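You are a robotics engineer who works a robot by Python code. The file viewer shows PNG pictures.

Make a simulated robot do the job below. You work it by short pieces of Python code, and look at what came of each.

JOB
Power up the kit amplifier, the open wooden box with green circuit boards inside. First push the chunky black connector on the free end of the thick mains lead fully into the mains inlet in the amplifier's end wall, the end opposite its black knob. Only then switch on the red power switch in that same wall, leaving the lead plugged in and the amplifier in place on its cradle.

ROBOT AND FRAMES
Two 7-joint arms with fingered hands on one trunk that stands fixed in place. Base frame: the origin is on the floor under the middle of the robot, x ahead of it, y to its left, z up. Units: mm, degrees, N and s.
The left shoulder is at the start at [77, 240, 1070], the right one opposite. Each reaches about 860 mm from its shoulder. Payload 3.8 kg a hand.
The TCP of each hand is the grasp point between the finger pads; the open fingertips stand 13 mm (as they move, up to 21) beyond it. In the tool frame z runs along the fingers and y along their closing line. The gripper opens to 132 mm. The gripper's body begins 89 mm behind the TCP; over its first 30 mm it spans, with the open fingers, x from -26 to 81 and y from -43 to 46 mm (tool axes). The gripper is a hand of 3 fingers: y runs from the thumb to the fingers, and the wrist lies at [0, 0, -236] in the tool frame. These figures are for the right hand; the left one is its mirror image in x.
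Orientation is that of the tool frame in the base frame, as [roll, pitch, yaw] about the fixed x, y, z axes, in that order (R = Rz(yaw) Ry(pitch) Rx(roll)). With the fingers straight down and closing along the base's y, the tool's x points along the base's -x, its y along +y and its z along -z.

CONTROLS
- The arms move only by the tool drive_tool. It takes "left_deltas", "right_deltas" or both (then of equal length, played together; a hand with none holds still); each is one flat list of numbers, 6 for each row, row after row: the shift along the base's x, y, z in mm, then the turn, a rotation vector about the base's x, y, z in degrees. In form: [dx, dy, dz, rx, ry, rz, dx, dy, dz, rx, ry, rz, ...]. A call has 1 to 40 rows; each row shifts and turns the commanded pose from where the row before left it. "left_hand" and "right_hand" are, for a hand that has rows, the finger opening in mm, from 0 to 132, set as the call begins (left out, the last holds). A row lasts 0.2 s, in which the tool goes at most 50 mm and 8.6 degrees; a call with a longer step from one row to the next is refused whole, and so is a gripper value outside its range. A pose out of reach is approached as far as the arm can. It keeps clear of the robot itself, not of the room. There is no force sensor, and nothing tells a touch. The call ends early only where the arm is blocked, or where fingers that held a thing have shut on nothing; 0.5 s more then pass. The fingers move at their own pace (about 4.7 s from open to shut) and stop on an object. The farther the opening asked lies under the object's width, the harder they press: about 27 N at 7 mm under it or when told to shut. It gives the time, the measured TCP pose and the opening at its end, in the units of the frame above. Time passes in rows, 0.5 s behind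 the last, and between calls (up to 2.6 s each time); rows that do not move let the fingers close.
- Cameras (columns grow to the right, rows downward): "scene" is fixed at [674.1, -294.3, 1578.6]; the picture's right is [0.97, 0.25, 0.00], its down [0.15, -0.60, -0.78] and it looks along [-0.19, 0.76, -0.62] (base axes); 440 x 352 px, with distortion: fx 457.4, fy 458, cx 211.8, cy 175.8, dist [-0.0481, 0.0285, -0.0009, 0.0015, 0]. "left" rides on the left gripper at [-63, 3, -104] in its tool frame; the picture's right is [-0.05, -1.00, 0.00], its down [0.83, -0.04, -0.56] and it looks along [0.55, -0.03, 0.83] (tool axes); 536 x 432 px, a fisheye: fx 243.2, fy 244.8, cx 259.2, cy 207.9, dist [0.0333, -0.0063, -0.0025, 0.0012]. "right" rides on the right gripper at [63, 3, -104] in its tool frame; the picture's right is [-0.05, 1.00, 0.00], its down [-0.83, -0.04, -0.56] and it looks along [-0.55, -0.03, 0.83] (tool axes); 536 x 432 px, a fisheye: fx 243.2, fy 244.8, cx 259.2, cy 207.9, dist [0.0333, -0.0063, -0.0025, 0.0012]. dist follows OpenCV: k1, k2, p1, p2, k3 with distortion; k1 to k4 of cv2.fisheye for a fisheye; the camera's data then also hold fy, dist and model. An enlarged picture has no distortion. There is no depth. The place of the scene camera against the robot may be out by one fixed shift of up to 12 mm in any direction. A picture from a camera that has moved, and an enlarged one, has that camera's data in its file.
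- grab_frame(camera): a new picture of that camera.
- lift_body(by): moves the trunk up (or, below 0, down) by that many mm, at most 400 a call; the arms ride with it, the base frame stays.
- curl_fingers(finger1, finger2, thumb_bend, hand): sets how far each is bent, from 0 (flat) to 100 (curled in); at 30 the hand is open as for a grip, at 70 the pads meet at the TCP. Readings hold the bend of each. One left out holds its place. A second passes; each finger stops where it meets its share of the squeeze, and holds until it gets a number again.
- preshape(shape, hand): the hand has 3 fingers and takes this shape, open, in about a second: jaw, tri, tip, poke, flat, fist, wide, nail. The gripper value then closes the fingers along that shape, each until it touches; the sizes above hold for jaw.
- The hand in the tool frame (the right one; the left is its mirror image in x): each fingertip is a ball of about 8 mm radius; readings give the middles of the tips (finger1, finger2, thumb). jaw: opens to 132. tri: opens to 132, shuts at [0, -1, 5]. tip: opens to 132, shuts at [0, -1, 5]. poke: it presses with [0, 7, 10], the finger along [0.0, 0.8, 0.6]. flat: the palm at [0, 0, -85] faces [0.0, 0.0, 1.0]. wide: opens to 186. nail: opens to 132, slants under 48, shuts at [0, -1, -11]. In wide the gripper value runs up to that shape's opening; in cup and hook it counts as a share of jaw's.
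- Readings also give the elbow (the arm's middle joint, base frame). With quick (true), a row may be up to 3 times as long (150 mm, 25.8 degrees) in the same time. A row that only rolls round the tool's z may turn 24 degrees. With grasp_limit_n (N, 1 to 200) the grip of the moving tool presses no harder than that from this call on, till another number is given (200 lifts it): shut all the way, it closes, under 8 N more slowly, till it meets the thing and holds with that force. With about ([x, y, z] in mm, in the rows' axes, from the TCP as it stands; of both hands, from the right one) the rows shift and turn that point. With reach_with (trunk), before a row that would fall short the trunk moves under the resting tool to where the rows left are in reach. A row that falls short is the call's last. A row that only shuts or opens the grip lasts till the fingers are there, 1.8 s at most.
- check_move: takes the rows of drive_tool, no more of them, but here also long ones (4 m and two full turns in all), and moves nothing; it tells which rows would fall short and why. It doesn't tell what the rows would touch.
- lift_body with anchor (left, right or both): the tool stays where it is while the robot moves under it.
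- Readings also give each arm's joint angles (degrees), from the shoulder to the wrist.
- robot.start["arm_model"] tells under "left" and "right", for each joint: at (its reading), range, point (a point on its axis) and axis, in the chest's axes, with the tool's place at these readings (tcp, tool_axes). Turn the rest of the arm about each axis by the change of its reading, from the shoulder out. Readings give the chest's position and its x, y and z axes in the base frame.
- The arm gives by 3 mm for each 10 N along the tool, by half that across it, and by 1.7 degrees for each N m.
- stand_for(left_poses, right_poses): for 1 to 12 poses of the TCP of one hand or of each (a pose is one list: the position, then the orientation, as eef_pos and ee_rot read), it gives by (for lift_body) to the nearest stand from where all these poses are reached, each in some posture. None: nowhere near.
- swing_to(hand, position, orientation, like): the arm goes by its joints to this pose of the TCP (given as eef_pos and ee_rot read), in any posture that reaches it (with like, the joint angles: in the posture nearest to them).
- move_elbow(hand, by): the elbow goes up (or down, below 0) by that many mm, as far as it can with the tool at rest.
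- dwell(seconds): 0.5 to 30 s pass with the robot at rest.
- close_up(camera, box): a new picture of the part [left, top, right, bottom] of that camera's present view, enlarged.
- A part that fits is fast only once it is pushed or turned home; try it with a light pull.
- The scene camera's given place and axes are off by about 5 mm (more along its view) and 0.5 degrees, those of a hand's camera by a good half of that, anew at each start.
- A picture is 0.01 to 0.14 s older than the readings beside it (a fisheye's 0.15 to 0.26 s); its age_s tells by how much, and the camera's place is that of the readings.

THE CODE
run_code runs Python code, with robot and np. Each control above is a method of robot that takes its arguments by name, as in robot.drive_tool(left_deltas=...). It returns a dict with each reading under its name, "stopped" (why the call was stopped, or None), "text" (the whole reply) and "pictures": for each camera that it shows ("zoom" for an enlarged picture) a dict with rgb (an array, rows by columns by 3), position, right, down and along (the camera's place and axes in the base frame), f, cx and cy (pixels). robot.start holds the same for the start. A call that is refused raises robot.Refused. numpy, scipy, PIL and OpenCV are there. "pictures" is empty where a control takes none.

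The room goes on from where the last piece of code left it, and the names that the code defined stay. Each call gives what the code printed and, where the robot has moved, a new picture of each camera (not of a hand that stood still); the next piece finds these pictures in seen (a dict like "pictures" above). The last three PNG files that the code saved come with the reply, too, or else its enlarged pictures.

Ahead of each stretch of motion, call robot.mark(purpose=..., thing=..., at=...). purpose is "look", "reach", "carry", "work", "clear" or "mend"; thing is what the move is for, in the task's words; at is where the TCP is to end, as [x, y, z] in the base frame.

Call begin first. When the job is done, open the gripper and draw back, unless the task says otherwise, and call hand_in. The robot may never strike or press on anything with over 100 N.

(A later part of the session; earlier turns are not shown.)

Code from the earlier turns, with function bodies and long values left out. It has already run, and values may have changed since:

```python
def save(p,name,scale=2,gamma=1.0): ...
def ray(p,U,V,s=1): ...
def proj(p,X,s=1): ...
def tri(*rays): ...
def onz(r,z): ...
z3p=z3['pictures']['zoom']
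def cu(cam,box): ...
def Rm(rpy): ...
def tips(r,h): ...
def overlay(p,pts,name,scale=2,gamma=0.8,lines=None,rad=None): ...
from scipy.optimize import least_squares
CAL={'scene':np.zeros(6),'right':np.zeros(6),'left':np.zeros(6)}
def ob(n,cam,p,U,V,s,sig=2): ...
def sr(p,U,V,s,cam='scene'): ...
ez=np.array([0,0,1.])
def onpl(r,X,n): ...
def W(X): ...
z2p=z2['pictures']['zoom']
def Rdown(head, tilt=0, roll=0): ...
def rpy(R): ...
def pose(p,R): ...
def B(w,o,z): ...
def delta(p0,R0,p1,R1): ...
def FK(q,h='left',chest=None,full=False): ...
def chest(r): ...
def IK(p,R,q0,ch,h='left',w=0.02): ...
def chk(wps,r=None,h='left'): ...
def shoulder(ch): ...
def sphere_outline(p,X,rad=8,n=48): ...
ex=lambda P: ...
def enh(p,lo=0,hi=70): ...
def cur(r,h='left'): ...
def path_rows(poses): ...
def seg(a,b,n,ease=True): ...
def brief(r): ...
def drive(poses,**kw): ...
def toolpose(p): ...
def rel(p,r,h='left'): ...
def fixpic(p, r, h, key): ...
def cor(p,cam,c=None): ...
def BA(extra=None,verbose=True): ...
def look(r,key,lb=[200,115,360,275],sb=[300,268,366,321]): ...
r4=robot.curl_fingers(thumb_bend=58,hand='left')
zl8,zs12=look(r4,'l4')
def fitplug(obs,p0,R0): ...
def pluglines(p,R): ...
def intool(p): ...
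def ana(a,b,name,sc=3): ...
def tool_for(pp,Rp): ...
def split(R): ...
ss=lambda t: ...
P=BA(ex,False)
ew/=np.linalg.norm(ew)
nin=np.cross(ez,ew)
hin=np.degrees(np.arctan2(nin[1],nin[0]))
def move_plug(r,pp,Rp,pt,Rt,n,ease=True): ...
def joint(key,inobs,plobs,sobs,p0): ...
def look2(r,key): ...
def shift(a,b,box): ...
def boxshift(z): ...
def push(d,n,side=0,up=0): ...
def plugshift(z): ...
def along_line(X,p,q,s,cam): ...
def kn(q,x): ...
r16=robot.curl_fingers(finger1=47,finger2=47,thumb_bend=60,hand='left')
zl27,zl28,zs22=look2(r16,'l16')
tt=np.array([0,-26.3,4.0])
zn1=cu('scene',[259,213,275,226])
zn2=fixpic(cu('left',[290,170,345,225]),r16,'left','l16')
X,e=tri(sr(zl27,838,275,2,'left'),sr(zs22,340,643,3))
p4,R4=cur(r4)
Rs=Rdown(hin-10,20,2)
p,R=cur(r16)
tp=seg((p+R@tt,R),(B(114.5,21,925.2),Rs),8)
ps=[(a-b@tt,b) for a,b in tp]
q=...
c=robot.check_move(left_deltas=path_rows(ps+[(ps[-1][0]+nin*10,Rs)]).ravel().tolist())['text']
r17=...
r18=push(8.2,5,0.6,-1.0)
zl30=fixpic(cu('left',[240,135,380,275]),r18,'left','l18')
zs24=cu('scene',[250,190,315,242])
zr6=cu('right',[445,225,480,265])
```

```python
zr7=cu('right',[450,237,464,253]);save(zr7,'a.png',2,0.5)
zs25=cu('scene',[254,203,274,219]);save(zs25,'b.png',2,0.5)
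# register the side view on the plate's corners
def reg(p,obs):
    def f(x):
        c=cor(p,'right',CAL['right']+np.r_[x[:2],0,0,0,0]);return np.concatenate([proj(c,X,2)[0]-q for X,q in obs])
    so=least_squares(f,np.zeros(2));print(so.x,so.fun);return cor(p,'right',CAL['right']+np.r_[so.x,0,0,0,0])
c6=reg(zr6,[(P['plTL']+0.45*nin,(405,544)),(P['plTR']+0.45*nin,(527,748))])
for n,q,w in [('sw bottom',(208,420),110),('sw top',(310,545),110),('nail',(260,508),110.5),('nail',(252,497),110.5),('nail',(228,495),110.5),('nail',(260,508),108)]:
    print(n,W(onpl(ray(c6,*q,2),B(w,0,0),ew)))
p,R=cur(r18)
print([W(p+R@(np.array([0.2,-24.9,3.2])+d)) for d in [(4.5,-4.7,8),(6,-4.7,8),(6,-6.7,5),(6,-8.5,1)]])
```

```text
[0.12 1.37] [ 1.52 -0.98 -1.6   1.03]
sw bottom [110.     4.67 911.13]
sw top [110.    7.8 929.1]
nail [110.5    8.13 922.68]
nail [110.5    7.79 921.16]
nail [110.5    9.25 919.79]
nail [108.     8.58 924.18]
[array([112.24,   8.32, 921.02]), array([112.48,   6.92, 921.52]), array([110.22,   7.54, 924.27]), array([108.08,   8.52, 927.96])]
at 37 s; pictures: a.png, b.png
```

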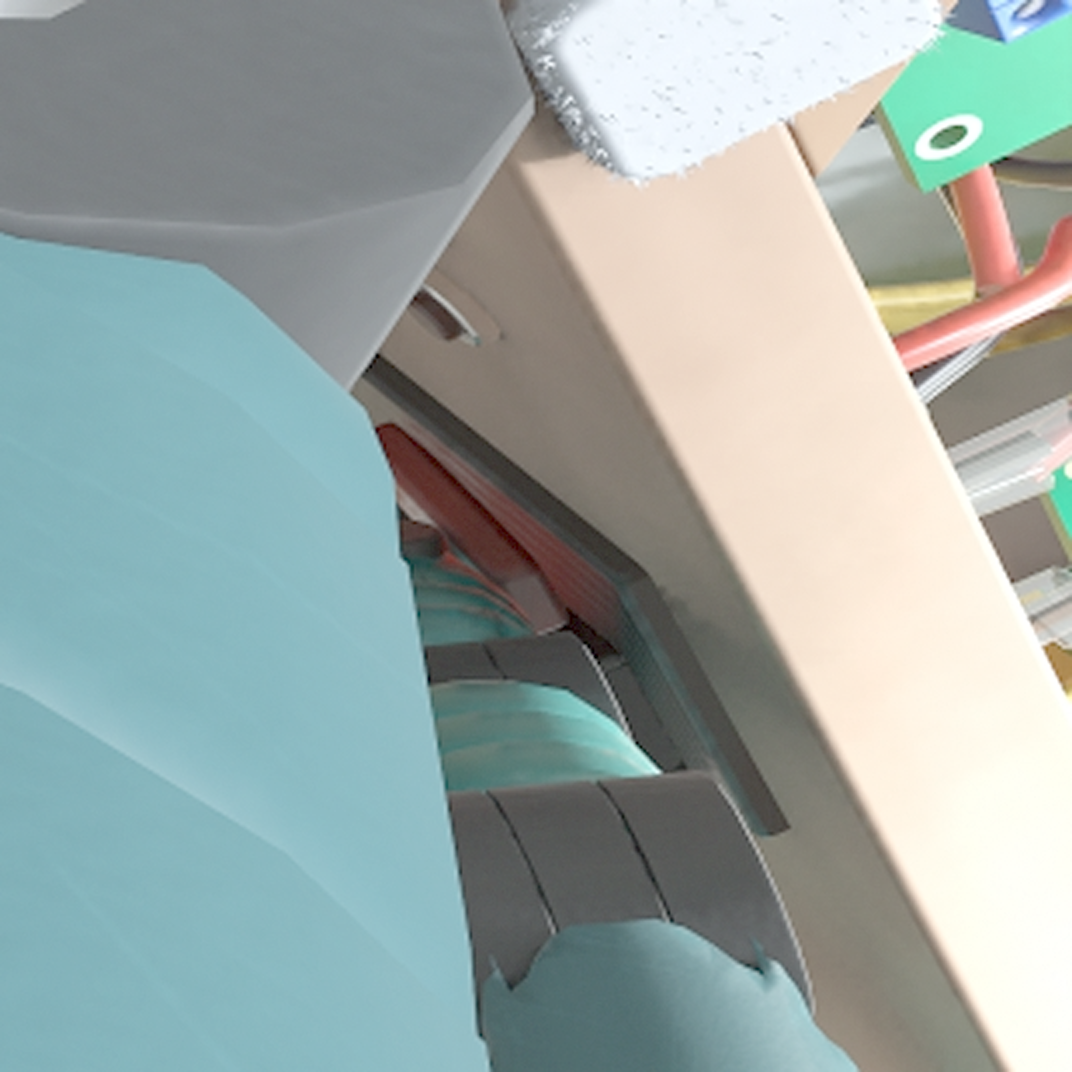

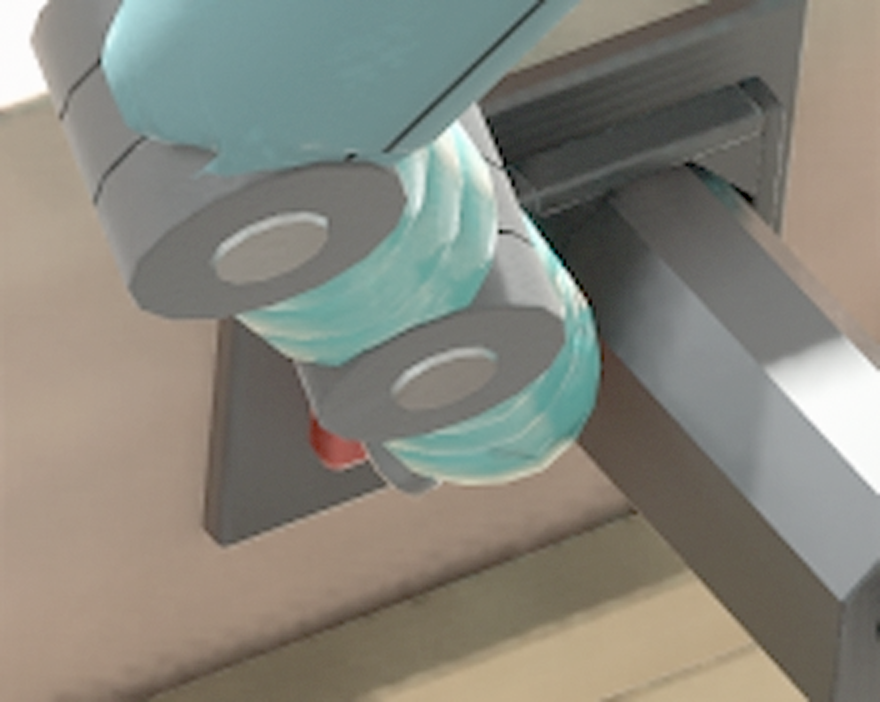

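```python
robot.mark(purpose='mend',thing='red power switch',at=(cur(r18)[0]+[0,0,4]).round(1).tolist())
rows=[-nin*4.6,-nin*0.6+ez*2.6+ew*0.5,ez*2.7+ew*0.5]
r=robot.drive_tool(left_deltas=np.c_[rows,np.zeros((3,3))].ravel().tolist());print([W(t) for t in tips(r,'left')])
robot.mark(purpose='work',thing='red power switch',at=(cur(r)[0]+nin*4).round(1).tolist())
r19=push(5.2,4);print([W(t) for t in tips(r19,'left')])
zl31=fixpic(cu('left',[240,135,380,275]),r19,'left','l19');save(zl31,'a.png',2,0.55)
zs26=cu('scene',[250,190,315,242]);save(zs26,'c.png',3,0.55)
zr8=cu('right',[450,237,464,253]);save(zr8,'b.png',2,0.5)
print('plug',plugshift(zs26))
```

```text
[array([183.62,  42.21, 927.15]), array([188.64,  19.59, 935.47]), array([116.32,  18.18, 930.07])]
t 39.7 stopped None
  left_eef_pos [622.7, 434.1, 932.7]
  left_ee_rot [177.6, -19.6, 121.9]
  left_opening 55.8
  left_shape fingers
  left_bend [47.0, 47.0, 59.0]
  left_fingertips [[-12.5, 45.8, 4.6], [12.1, 46.9, 4.7], [-0.1, -24.4, 3.3]]
  left_joint angles [115.2, 62.7, -74.6, 49.9, -101.2, 108.8, -138.6]
  chest position [43.2, -0.8, 1064.1]
TCP [140.3   19.84 932.7 ] FK [140.06  21.04 934.48]
[array([183.74,  38.37, 925.98]), array([188.77,  15.71, 934.19]), array([116.65,  14.38, 928.6 ])]
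plug (array([0.53, 0.5 ]), array([0.33, 0.97]), 0.98)
at 40 s; pictures: scene, left, a.png, c.png, b.png
```

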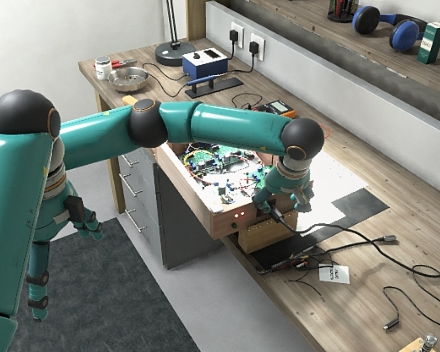

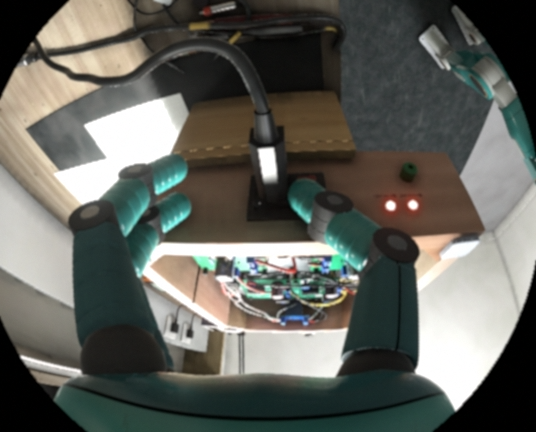

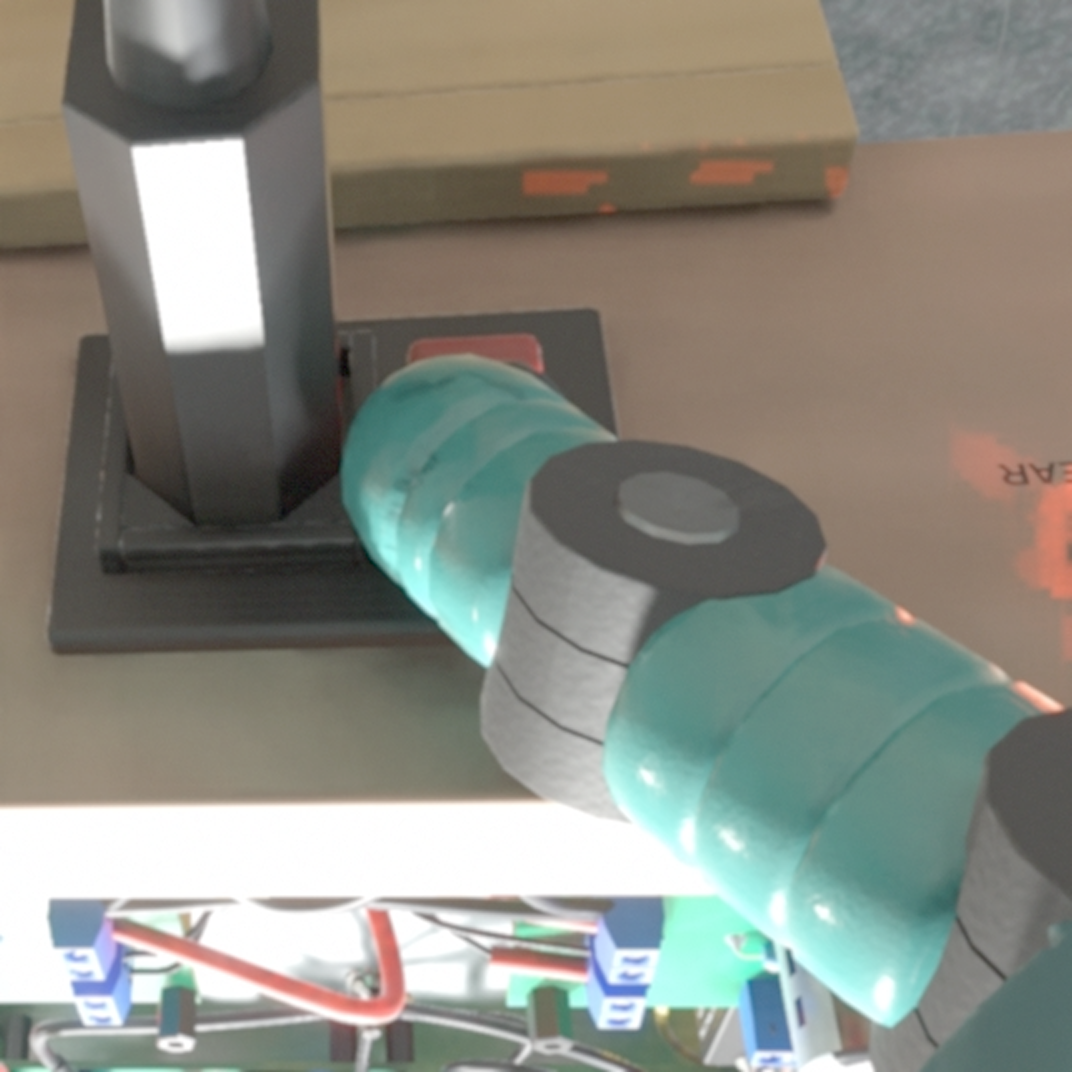

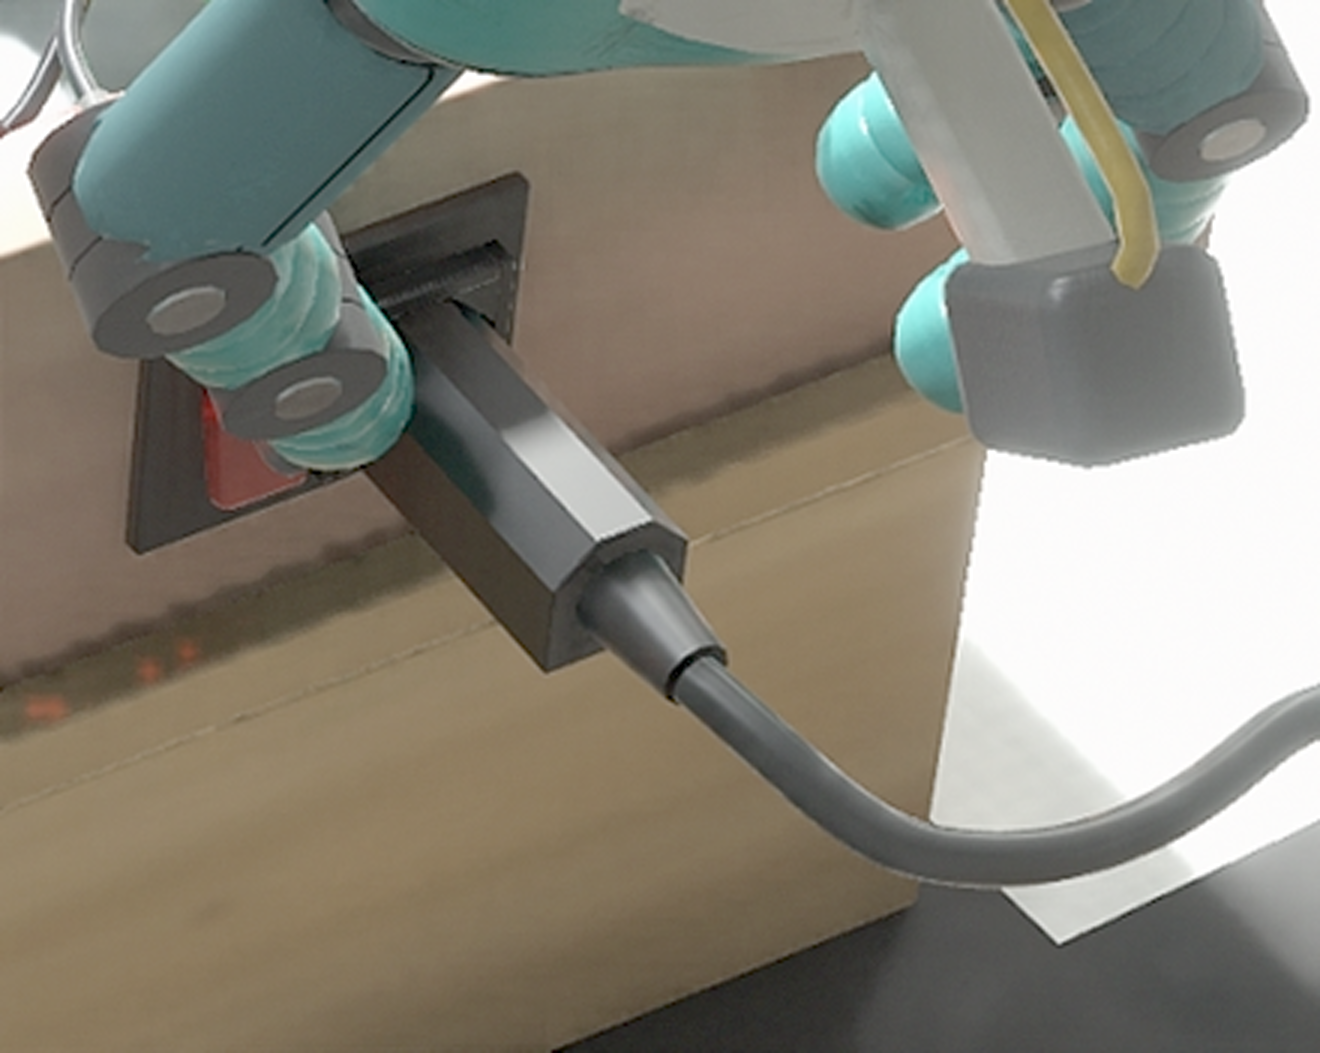

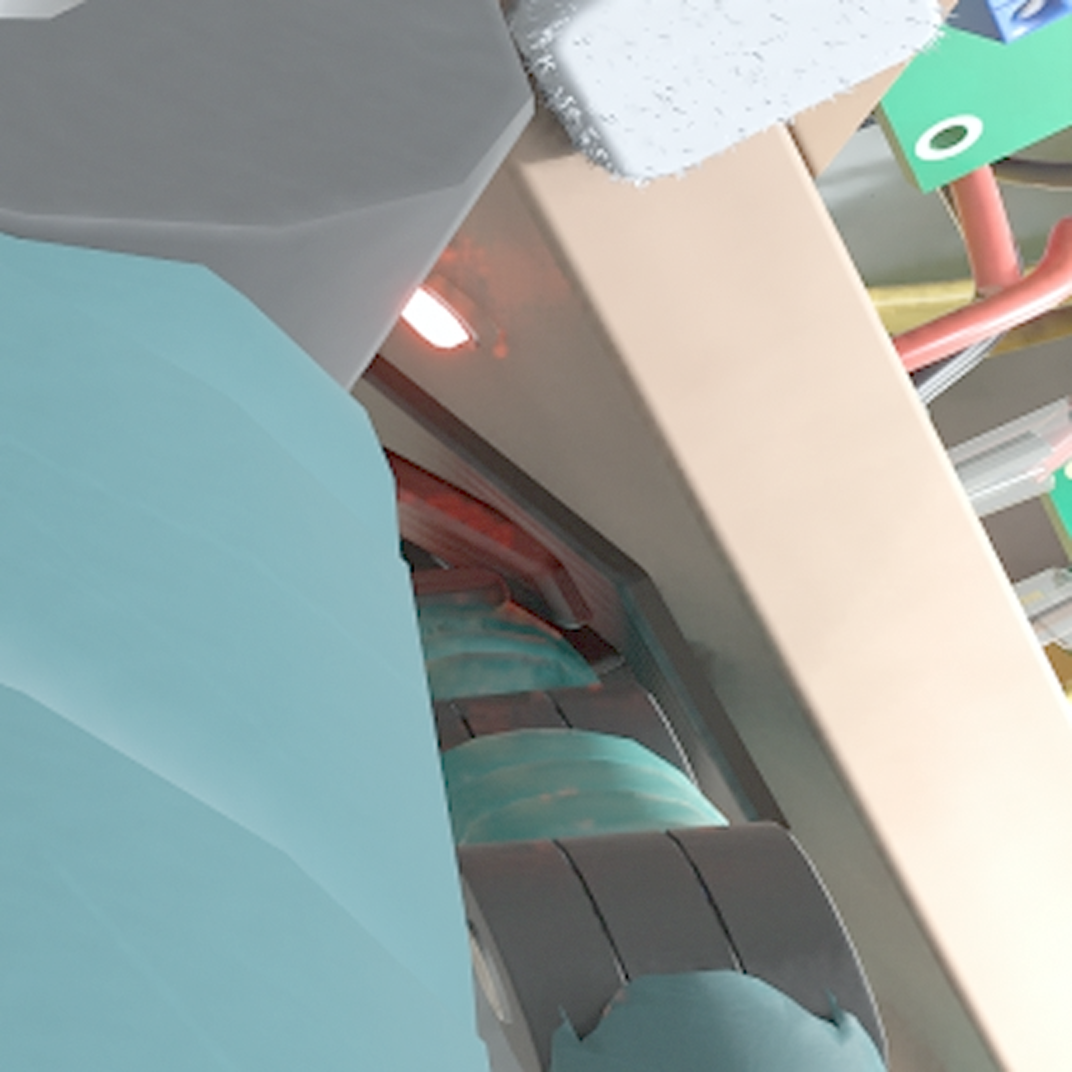

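```python
p,R=cur(r19)
p1=p-nin*16+ez*4-ew*1;p2=B(100,62,1065)
a=seg((p,R),(p1,R),3,False);b=seg((p1,R),(p2,R),12)
c=robot.check_move(left_deltas=path_rows(a+b[1:]).ravel().tolist())['text'];print(c,IK(p2,R,np.array(r19['left_joint angles']),chest(r19)))
if c.startswith('every row'):
    robot.mark(purpose='clear',thing='red power switch',at=p2.round(1).tolist())
    r=drive(a);r20=drive(b,left_hand=132)
    zs27=cu('scene',[250,190,315,242]);print('box',boxshift(zs27),'plug',plugshift(zs27))
    save(cu('scene',[222,180,312,252]),'a.png',3,0.6)
    zf=cu('scene',[250,200,440,352]);ana(z2p,zf,'b.png')
    ana(z3p,cu('scene',[140,100,330,252]),'c.png')
```

```text
every row is in reach
left fingertips at the last pose, as now bent (base frame): [[665.0, 393.0, 1060.0], [653.0, 412.0, 1068.0], [599.0, 366.0, 1063.0]] (array([ 137.58,   54.17,  -97.19,   37.01,  -86.06,  115.  , -142.54]), np.float64(0.0088448633600652), np.float64(0.0076287876945422195))
t 40.7 stopped None
  left_eef_pos [632.2, 423.7, 937.6]
  left_ee_rot [177.8, -19.8, 121.9]
  left_opening 57.7
  left_shape fingers
  left_bend [47.0, 47.0, 60.0]
  left_fingertips [[-12.5, 45.8, 4.6], [12.1, 46.9, 4.7], [-0.6, -26.4, 5.3]]
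  left_joint angles [116.4, 59.8, -75.1, 45.8, -101.9, 109.1, -139.8]
  chest position [42.8, -0.4, 1064.2]
t 43.4 stopped None
  left_eef_pos [620.3, 377.6, 1066.4]
  left_ee_rot [177.7, -19.8, 121.9]
  left_opening 131.4
  left_shape jaw
  left_bend [30.0, 30.0, 30.0]
  left_fingertips [[-11.9, 73.4, 5.2], [12.1, 74.1, 4.6], [-0.1, -75.7, 4.0]]
  left_joint angles [137.8, 53.9, -97.3, 36.2, -86.3, 115.4, -143.2]
  chest position [43.9, -1.1, 1063.0]
box (array([0.1 , 0.56]), 1.0) plug (array([1.09, 0.1 ]), array([0.07, 1.18]), 0.87)
at 43 s; pictures: scene, left, a.png, b.png, c.png
```

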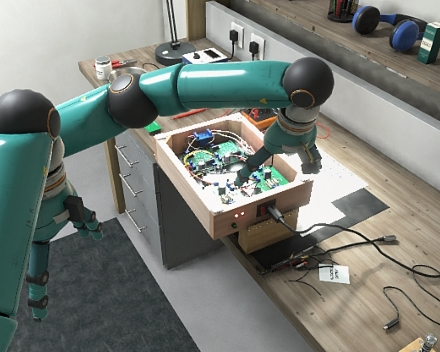

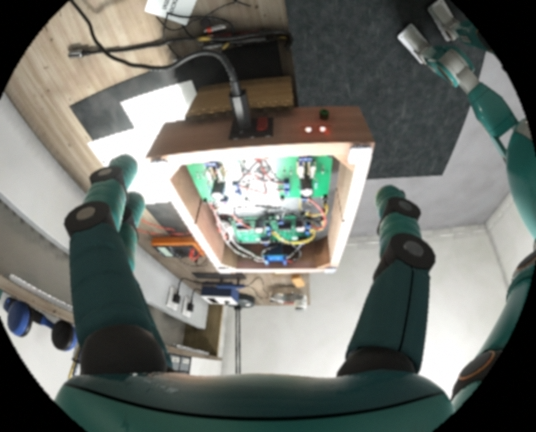

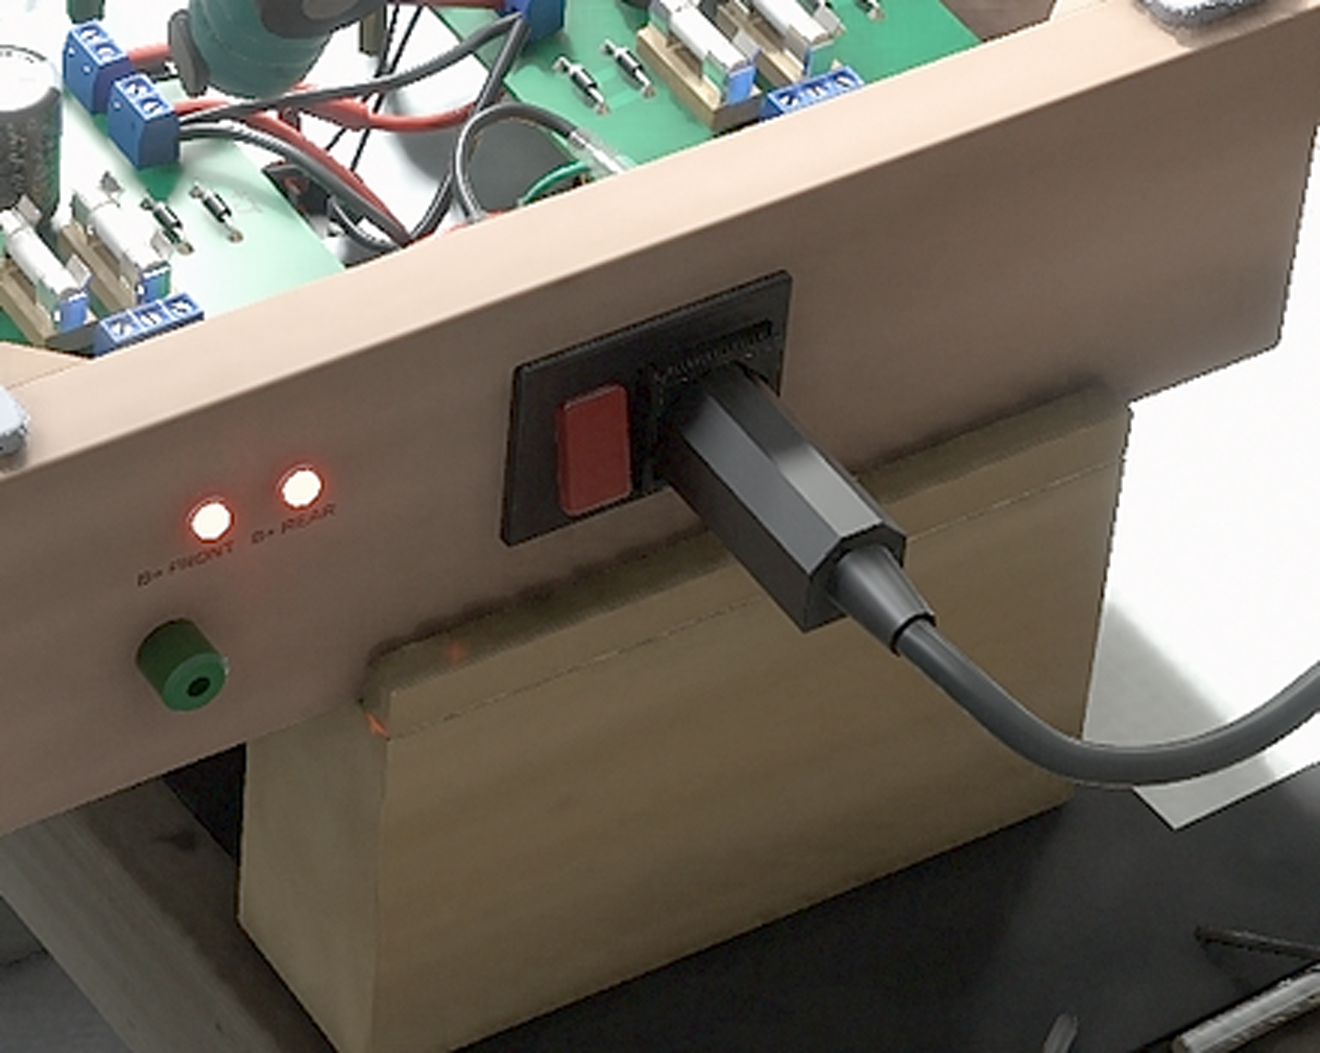

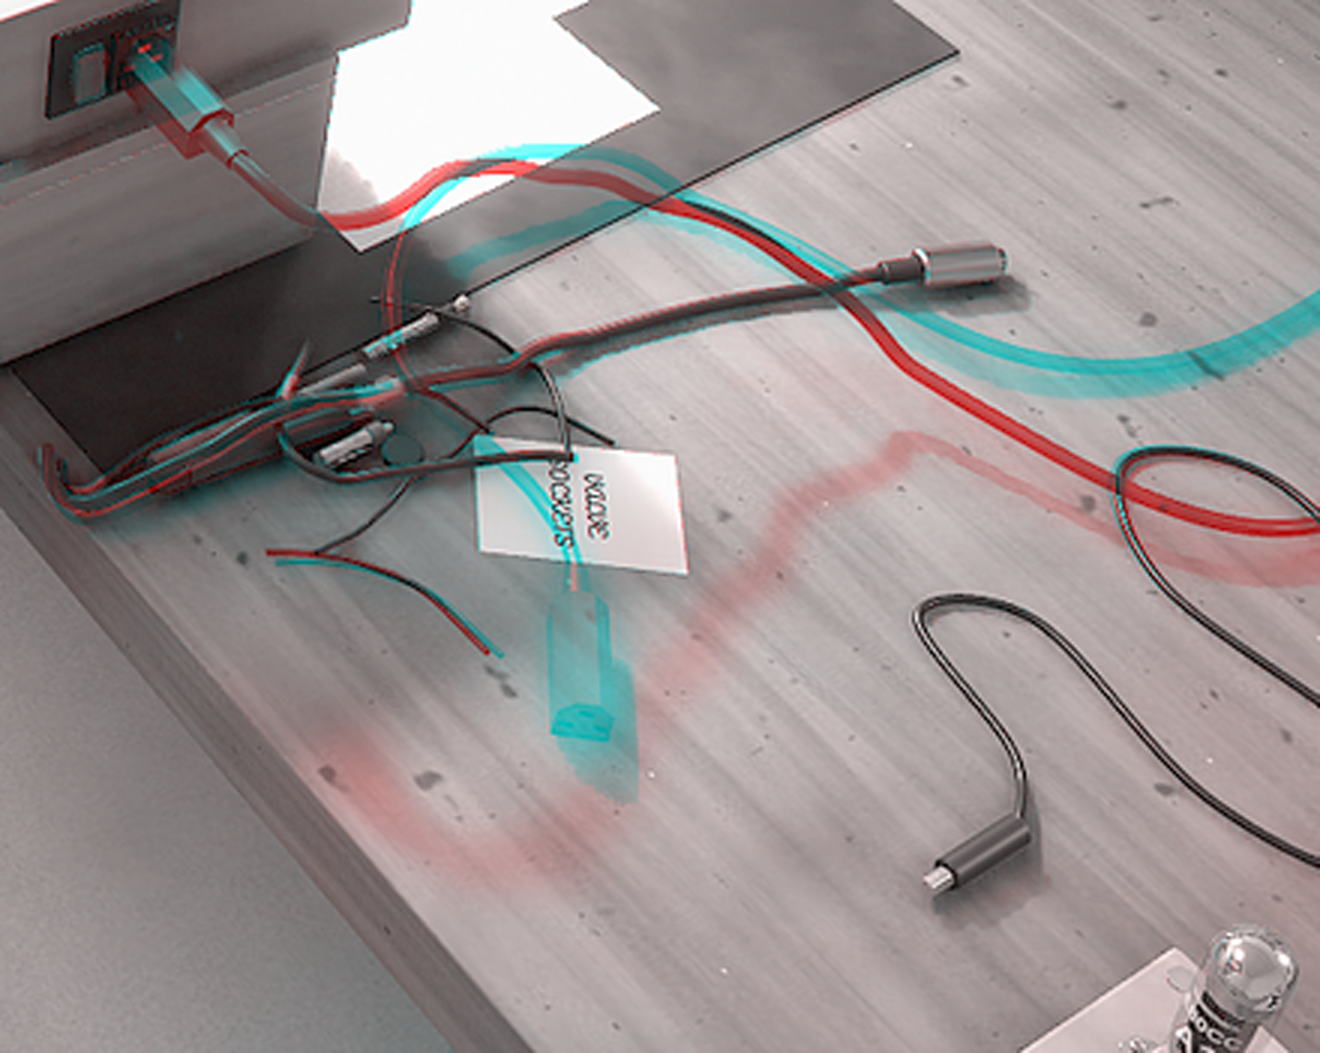

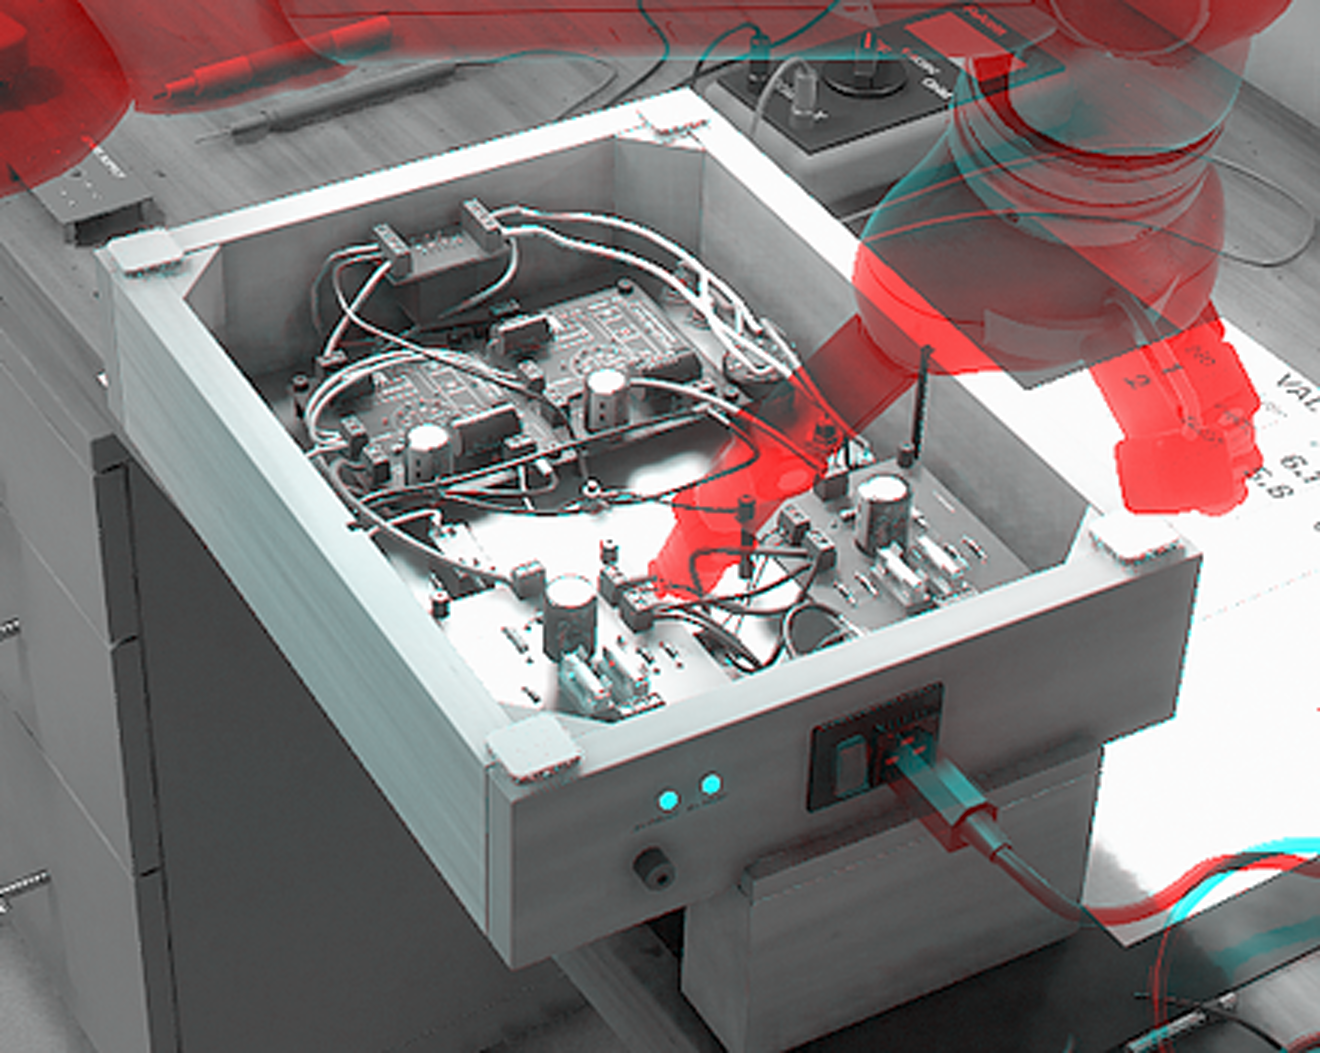

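Request:
hand_in()

```text
Handed in.
```

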